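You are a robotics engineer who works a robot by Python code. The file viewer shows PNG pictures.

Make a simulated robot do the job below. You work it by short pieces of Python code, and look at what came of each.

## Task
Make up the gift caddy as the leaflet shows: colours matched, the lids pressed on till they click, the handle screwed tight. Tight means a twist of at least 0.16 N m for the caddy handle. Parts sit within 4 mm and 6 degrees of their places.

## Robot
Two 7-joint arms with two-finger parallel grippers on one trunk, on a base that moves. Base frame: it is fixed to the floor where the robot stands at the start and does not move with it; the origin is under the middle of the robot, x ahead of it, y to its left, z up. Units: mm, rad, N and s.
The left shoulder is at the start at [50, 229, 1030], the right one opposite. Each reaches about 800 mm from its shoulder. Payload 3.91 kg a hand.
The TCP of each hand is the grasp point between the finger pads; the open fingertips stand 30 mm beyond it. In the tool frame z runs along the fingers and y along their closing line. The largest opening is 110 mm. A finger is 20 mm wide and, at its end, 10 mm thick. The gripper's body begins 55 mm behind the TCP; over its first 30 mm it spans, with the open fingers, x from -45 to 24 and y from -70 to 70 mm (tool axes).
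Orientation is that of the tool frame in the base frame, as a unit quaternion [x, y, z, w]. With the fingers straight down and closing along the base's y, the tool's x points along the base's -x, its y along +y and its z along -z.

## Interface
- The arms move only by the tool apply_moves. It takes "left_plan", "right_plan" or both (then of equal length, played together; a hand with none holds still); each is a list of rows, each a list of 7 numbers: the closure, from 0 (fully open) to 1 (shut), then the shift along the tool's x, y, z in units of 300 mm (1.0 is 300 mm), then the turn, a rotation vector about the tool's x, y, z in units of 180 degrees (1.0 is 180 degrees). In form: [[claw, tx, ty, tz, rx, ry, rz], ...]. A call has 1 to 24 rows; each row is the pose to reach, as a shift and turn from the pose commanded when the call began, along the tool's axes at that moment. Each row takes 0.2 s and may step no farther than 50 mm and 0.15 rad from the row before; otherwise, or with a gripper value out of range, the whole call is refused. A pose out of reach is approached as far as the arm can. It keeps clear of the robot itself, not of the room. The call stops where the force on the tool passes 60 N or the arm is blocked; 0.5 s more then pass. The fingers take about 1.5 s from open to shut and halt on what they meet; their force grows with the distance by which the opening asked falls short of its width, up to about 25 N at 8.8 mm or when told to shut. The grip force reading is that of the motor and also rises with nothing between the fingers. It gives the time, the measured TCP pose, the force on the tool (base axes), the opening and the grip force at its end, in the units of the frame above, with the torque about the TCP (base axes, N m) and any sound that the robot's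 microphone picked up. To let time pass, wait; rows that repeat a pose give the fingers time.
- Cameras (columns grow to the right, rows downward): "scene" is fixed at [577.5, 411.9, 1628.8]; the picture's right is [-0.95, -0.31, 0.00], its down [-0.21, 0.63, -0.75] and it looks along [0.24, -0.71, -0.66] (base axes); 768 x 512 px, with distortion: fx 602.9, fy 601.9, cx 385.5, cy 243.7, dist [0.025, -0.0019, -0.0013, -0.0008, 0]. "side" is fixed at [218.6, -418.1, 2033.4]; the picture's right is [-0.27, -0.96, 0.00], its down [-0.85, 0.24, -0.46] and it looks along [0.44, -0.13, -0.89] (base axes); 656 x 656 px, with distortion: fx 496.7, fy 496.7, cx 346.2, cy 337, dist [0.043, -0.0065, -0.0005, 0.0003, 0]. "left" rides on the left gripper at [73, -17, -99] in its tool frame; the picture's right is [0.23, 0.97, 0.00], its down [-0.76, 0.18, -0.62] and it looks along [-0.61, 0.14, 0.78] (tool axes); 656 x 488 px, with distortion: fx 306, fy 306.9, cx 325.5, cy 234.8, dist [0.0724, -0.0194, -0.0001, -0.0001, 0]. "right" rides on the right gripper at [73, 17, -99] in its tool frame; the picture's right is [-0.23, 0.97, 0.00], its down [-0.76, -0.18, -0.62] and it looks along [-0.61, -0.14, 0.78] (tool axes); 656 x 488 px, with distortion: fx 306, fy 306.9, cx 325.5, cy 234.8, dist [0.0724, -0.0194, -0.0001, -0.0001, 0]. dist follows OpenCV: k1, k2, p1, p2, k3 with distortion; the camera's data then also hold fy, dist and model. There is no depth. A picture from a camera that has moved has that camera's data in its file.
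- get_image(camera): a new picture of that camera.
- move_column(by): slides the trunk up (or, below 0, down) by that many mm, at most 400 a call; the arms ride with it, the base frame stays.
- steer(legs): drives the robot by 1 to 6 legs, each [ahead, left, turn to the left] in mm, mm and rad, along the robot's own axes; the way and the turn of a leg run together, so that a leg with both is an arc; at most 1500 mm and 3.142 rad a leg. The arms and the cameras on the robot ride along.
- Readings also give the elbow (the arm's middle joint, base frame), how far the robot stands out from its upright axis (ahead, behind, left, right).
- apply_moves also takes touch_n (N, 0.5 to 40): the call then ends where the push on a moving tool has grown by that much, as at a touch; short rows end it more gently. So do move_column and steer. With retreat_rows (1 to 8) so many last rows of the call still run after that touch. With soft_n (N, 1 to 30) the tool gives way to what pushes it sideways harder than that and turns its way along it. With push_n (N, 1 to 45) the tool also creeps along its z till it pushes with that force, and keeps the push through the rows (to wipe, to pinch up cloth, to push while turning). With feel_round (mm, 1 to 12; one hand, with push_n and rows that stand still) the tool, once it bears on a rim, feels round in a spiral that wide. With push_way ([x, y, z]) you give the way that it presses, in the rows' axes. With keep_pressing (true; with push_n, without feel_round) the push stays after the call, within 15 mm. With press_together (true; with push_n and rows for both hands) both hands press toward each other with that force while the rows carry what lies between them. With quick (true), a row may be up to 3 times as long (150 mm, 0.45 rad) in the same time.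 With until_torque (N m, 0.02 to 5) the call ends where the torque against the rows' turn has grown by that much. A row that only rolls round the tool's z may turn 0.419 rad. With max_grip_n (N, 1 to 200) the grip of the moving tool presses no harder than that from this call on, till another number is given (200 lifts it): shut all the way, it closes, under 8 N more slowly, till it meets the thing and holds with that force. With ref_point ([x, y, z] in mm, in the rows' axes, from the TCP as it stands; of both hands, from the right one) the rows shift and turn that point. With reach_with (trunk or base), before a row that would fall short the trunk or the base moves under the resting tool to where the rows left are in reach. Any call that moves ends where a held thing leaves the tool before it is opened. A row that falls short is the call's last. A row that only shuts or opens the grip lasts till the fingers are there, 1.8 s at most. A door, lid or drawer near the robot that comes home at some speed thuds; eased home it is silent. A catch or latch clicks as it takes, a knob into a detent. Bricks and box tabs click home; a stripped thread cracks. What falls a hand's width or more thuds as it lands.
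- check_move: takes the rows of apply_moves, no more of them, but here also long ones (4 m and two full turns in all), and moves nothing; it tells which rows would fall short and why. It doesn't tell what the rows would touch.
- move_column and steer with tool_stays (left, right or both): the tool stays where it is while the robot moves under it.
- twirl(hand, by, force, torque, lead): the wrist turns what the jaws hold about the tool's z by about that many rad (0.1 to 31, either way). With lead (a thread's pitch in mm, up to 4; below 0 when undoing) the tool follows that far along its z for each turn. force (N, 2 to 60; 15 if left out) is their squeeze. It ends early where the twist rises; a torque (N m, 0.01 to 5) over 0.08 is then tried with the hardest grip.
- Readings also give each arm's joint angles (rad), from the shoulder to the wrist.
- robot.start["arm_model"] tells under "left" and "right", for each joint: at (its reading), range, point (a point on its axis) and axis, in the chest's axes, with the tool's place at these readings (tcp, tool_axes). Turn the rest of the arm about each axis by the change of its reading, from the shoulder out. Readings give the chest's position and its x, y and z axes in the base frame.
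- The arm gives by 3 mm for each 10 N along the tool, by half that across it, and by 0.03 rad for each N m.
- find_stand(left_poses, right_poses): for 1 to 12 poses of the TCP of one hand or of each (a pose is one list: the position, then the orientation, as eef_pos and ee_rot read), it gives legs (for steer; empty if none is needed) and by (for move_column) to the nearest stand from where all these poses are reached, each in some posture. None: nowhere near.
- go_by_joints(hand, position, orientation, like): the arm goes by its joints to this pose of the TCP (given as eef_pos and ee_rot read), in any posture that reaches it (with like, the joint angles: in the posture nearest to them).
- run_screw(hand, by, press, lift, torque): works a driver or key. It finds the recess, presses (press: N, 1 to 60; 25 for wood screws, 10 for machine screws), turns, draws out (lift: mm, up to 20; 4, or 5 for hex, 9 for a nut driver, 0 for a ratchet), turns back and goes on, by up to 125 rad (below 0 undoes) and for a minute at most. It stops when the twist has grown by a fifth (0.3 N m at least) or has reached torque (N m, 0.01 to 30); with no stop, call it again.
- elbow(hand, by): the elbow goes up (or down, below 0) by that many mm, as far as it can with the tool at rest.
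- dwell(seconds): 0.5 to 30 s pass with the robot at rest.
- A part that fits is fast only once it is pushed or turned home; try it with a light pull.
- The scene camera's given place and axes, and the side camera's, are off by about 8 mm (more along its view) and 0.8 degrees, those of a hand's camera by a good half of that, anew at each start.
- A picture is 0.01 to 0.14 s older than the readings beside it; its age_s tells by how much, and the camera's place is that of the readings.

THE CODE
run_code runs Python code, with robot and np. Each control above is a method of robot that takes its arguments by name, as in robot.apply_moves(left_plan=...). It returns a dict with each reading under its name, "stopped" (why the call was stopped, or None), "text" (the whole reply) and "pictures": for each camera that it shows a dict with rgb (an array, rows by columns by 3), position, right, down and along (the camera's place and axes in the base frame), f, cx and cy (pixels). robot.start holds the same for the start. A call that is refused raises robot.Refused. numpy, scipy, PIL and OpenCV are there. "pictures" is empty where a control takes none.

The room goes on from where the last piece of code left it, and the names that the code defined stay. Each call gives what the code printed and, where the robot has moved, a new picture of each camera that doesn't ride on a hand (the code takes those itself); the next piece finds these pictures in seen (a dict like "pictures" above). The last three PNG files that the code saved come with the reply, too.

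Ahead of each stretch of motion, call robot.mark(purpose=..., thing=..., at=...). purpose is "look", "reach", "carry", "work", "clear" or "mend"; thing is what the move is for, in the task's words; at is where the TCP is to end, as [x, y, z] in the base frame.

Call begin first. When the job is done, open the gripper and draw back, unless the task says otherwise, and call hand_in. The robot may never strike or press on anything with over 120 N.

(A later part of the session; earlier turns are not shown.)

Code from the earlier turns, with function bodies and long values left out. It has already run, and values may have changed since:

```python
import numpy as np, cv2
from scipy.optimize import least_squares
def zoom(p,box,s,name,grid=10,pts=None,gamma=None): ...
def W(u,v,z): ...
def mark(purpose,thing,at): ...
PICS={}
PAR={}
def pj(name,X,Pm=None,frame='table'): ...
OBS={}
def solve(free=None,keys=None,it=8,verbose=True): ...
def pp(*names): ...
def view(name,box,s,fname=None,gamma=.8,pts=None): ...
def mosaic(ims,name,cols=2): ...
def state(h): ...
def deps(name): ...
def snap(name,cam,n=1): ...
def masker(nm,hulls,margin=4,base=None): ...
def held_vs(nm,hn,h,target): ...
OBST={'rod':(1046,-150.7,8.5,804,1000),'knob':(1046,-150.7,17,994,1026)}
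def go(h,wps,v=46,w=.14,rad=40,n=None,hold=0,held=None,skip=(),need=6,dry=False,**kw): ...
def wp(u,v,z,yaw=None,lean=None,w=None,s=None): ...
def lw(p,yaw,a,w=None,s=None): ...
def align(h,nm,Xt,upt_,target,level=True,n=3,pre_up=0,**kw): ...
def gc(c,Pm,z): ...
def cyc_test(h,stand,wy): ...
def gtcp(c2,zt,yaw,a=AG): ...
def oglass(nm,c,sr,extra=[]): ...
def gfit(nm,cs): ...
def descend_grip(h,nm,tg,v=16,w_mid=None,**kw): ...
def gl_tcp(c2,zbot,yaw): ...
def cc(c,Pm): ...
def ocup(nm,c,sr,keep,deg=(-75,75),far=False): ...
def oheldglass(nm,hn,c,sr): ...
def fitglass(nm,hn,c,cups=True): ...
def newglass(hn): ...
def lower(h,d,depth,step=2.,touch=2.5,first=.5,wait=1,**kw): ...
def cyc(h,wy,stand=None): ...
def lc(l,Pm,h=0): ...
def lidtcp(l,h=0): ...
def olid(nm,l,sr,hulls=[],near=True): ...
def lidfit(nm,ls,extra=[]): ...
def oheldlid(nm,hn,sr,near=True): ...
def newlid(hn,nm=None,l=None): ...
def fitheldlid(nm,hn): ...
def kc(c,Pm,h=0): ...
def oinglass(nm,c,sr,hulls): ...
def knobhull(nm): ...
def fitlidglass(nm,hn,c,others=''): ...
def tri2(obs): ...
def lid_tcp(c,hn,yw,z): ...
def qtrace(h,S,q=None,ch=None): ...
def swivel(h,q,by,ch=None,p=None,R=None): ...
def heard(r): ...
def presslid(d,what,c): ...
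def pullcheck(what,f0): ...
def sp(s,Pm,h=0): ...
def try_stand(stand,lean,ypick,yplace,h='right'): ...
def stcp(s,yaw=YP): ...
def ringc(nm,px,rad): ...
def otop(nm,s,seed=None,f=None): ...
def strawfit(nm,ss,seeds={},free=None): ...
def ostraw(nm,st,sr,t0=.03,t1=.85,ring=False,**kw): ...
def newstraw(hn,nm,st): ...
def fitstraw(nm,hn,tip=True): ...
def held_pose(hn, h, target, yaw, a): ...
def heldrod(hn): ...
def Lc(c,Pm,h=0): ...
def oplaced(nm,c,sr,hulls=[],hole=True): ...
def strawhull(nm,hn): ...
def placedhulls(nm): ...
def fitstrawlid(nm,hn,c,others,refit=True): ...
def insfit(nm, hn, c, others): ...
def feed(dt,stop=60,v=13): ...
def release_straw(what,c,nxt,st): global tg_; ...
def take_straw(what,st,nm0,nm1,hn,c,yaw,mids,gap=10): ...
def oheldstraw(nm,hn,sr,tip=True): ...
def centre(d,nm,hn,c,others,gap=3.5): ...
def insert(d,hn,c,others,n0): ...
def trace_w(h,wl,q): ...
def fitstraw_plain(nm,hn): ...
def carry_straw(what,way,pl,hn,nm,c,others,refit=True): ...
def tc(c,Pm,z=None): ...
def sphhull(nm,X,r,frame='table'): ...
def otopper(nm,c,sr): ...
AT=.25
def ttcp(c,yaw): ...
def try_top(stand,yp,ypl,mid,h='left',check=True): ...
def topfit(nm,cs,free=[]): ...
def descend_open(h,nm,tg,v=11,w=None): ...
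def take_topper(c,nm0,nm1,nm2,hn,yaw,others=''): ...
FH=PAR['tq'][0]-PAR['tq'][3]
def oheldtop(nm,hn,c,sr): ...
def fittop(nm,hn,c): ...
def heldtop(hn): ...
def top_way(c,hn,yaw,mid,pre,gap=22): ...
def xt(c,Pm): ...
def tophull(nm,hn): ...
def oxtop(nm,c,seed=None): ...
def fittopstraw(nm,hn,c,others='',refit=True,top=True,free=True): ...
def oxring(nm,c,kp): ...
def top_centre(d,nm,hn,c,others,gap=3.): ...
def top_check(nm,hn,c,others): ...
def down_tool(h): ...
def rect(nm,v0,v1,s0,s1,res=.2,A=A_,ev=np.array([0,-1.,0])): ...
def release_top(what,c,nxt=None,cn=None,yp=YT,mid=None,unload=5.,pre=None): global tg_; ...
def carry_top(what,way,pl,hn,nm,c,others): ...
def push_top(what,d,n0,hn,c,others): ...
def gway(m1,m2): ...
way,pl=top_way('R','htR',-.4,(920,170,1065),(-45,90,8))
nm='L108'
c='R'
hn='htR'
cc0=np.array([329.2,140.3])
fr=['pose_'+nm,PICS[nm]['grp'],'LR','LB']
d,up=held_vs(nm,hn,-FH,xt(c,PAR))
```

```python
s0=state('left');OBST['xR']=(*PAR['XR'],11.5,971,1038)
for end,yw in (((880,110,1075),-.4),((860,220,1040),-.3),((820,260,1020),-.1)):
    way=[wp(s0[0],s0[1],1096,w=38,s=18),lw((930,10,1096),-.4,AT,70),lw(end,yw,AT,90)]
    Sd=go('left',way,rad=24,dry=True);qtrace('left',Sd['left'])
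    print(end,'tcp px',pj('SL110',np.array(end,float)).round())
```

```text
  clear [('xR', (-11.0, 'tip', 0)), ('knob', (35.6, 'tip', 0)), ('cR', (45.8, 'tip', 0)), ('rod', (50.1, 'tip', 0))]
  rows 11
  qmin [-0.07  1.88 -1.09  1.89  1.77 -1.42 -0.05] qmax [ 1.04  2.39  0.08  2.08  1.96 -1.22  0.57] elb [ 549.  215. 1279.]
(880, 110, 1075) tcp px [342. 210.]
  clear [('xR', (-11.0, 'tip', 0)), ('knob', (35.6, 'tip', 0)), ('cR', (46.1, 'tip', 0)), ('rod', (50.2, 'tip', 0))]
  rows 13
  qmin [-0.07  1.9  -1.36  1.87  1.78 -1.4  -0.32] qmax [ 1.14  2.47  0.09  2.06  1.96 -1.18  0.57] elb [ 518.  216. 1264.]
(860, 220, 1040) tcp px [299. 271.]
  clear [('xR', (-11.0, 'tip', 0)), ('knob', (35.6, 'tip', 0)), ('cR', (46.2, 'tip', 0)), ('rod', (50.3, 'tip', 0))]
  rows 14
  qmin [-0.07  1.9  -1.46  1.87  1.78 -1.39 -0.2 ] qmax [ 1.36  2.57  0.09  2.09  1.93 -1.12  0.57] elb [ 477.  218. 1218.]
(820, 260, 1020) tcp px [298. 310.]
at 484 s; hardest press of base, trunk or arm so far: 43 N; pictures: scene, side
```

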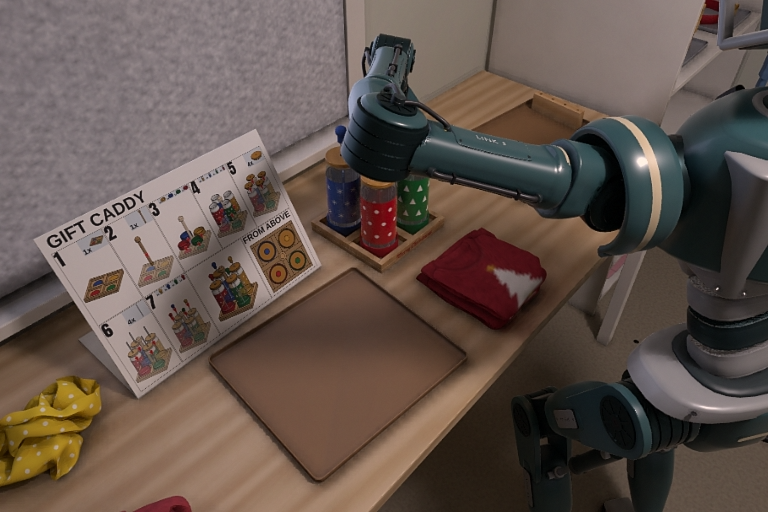

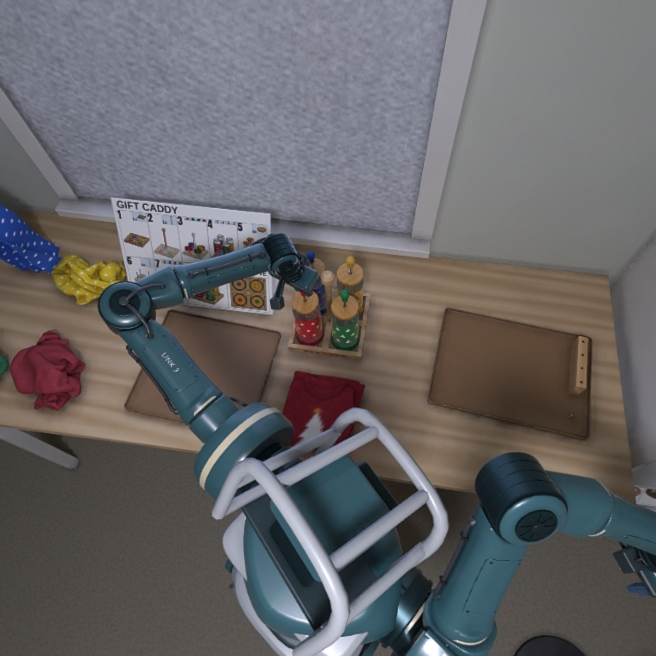

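```python
release_top('red topper','R',unload=1.5)
s0=state('left');end=(850,250,1000)
way=[wp(s0[0],s0[1],1096,s=18),lw((935,20,1094),-.33,AT,70),lw(end,0.,AT,108)]
mark('clear','red topper',W(*end))
r=go('left',way,rad=24,v=40,need=4)
snap('Lend','left',3);snap('Send','scene',4);snap('Dend','side',4)
mosaic([zoom(PICS['Send'],(300,90,460,280),5,None),zoom(PICS['Dend'],(275,240,385,370),7,None)],'a.png',2)
from PIL import Image
Image.fromarray(np.clip(PICS['Lend']['rgb'],0,255).astype(np.uint8)).resize((1312,976),Image.LANCZOS).save('b.png')
```

```text
> hardest press of base, trunk or arm so far: 43 N
left uvz [ 992.8  -98.1 1047.4] yaw -0.402 lean -0.237 0.107 w 38.0 gf 0.0 F [0.  1.4 0.5] T [-0.02  0.02  0.01] 
    q [-0.059, 1.915, 0.035, 1.929, 1.747, -1.203, 0.583] elb [ 758.  156. 1267.] chest z 1163.3 t 484.6
  clear [('xR', (6.7, 'tip', 0)), ('knob', (34.3, 'tip', 0)), ('cR', (47.5, 'tip', 0)), ('rod', (49.5, 'tip', 0))]
  rows 15
  > hardest press of base, trunk or arm so far: 43 N
left uvz [847.6 252.2 999.8] yaw 0.005 lean -0.244 0.002 w 106.3 gf 0.0 F [-0.4  0.  -0.5] T [-0.    0.01 -0.01] 
    q [1.079, 2.489, -1.506, 1.857, 1.913, -0.995, -0.082] elb [ 519.  208. 1275.] chest z 1163.9 t 488.0
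at 488 s; hardest press of base, trunk or arm so far: 43 N; pictures: scene, side, a.png, b.png
```

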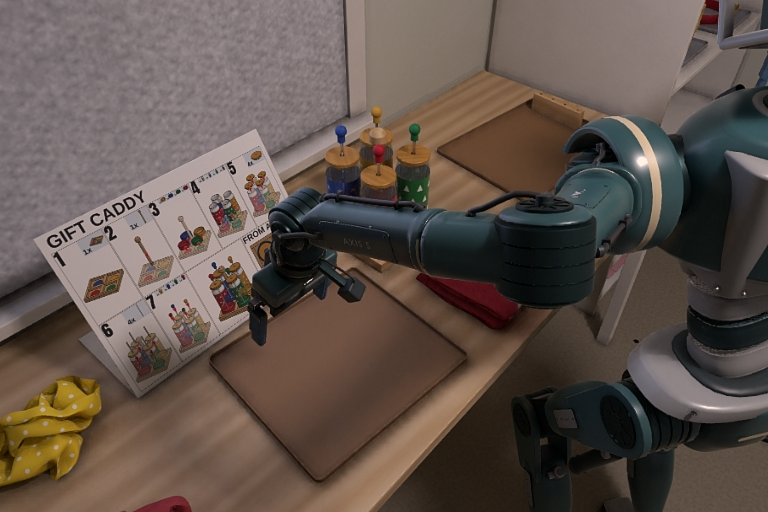

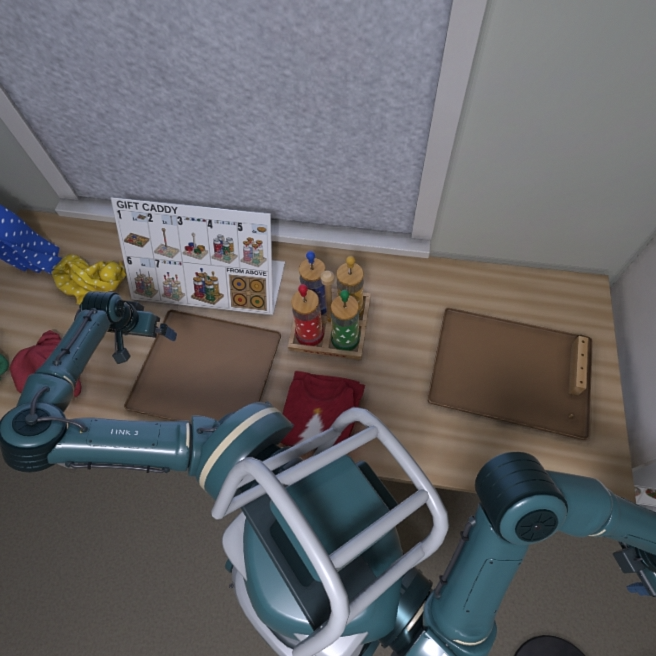

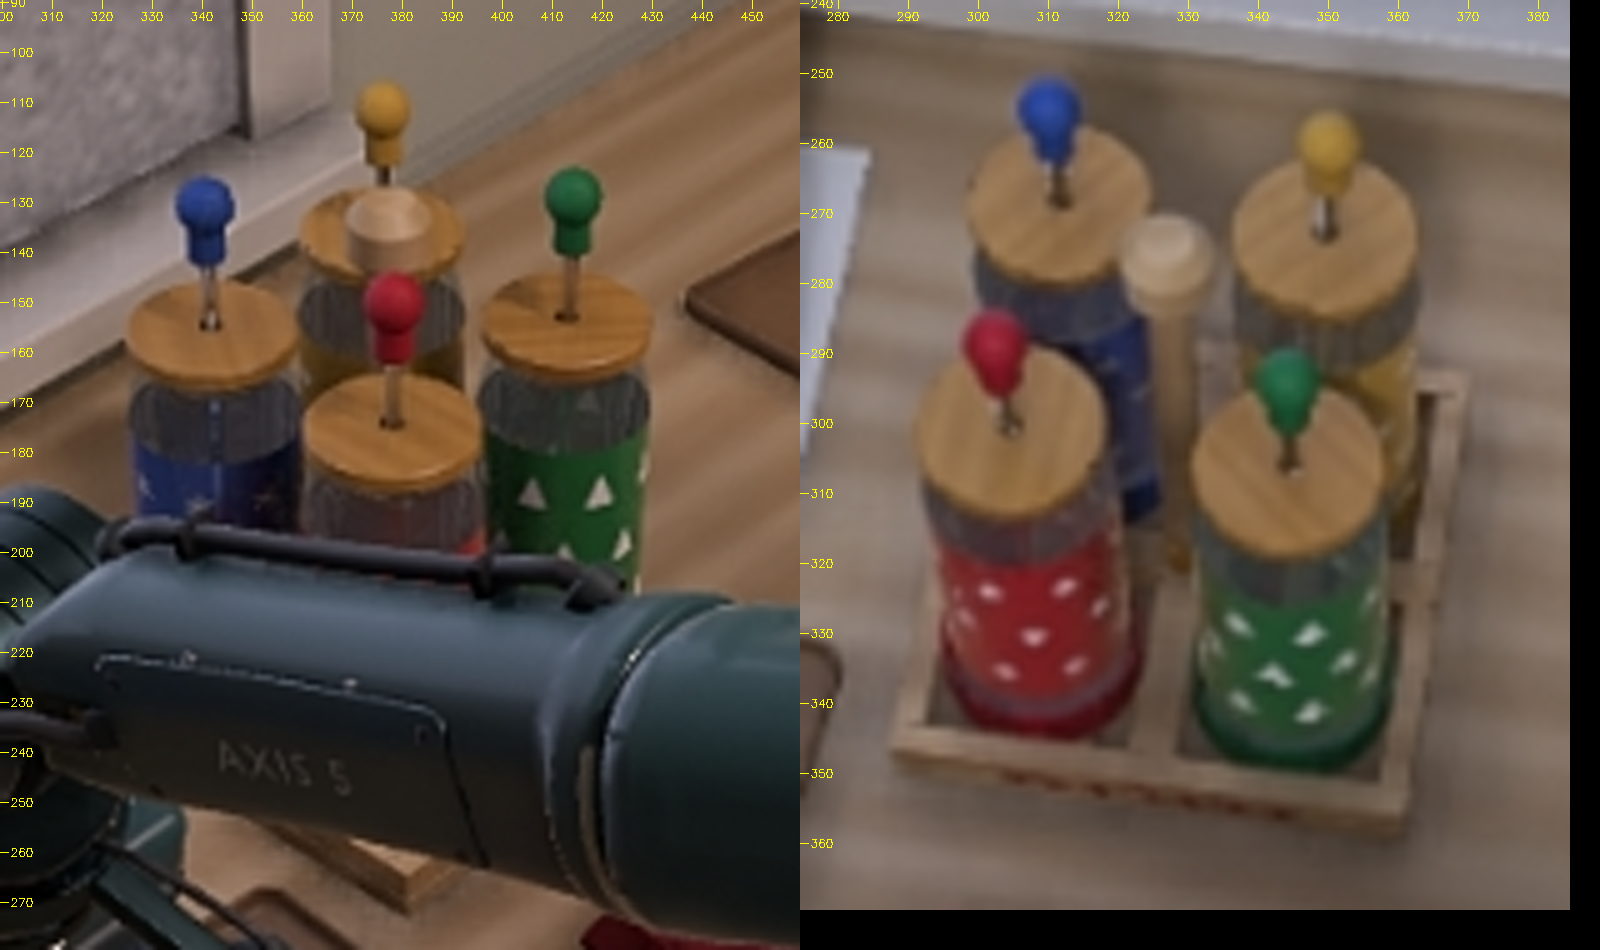

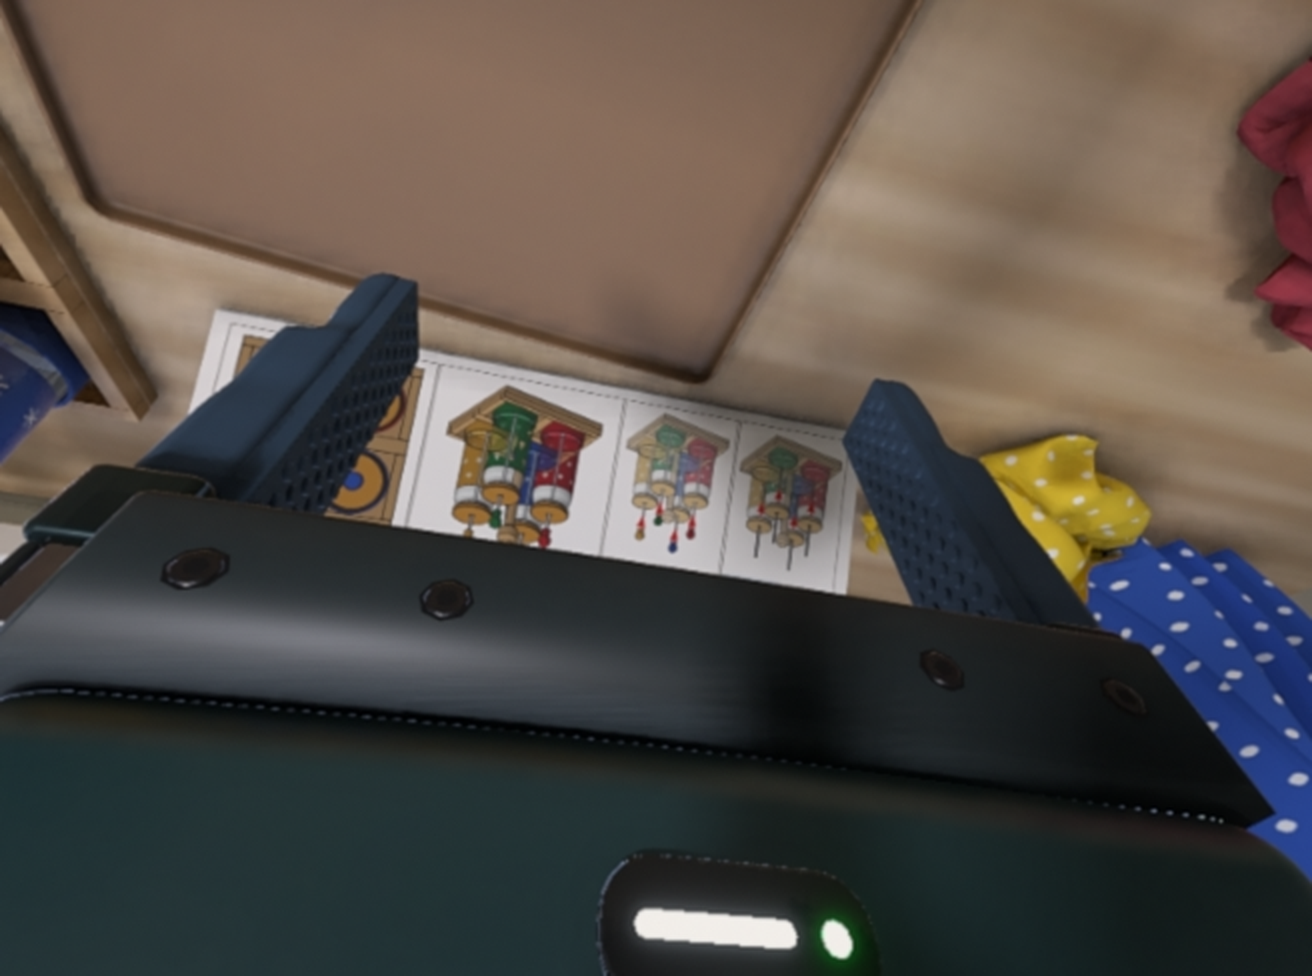

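```python
obs={'B':((340.6,130.6),(310.2,255.0)),'Y':((376.2,111.3),(350.2,259.8)),'G':((414.2,128.8),(344.4,293.4)),'R':((378.4,149.8),(302.6,288.2))}
lidh={'B':((341.6,154.3),(311.9,268.3)),'G':((412.9,152.6),(344.6,305.7)),'R':((377.9,174.0),(304.9,300.3))}
def tr_(a,b,x0):
    return least_squares(lambda X:np.r_[pj('Send',X)-a,pj('Dend',X)-b],x0)
for c,(a,b) in obs.items():
    s=tr_(a,b,np.r_[PAR['L'+c],1026.]);txt=''
    if c in lidh:
        l=tr_(*lidh[c],np.r_[PAR['L'+c],970.]);txt='ball-hole %s'%((s.x-l.x).round(1))
    print(c,s.x.round(1),'res',np.abs(s.fun).max().round(2),'lid',PAR['L'+c].round(1),txt)
print(state('right'))
mosaic([zoom(PICS['Dend'],(185,258,280,320),10,None),zoom(PICS['Dend'],(275,240,385,370),5,None)],'a.png',2)
```

```text
B [1095.5 -100.8 1028. ] res 0.28 lid [1096.1 -101. ] ball-hole [-0.3  0.4 55.1]
Y [1094.5 -201.3 1027.9] res 0.19 lid [1095.1 -201.5] 
G [ 995.  -201.  1028.5] res 0.08 lid [ 994.9 -201.3] ball-hole [-0.   0.1 55.1]
R [ 996.3  -99.7 1028.8] res 0.34 lid [997.5 -99.8] ball-hole [-1.6  0.8 56. ]
[ 496.10934533 -755.08114629 1087.3           2.0576056    -0.00632439    0.00009957    0.18181818]
at 488 s; hardest press of base, trunk or arm so far: 43 N; pictures: a.png
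```

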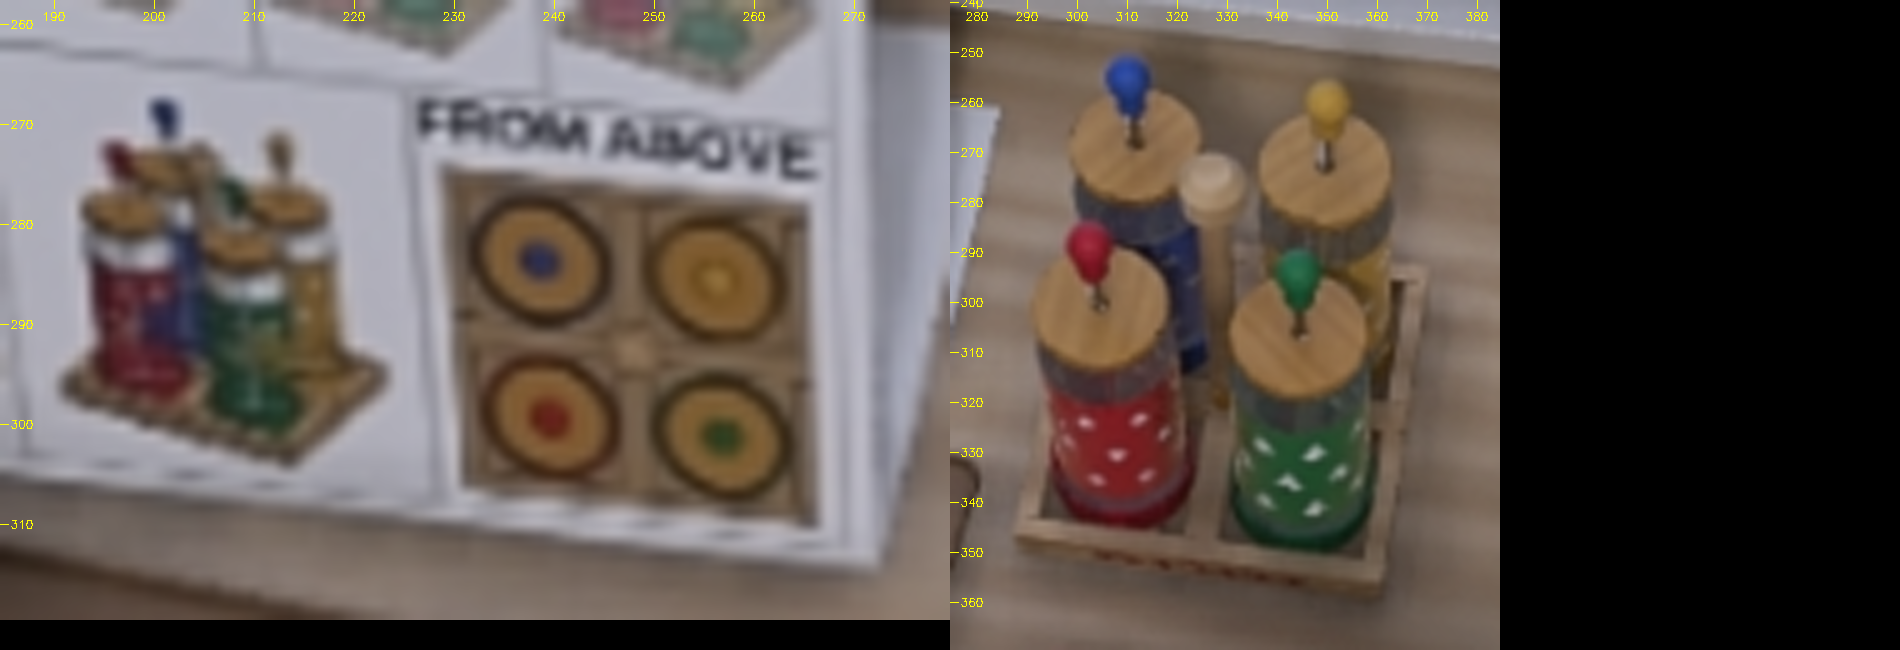

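Request:
hand_in()

```text
Handed in.
```

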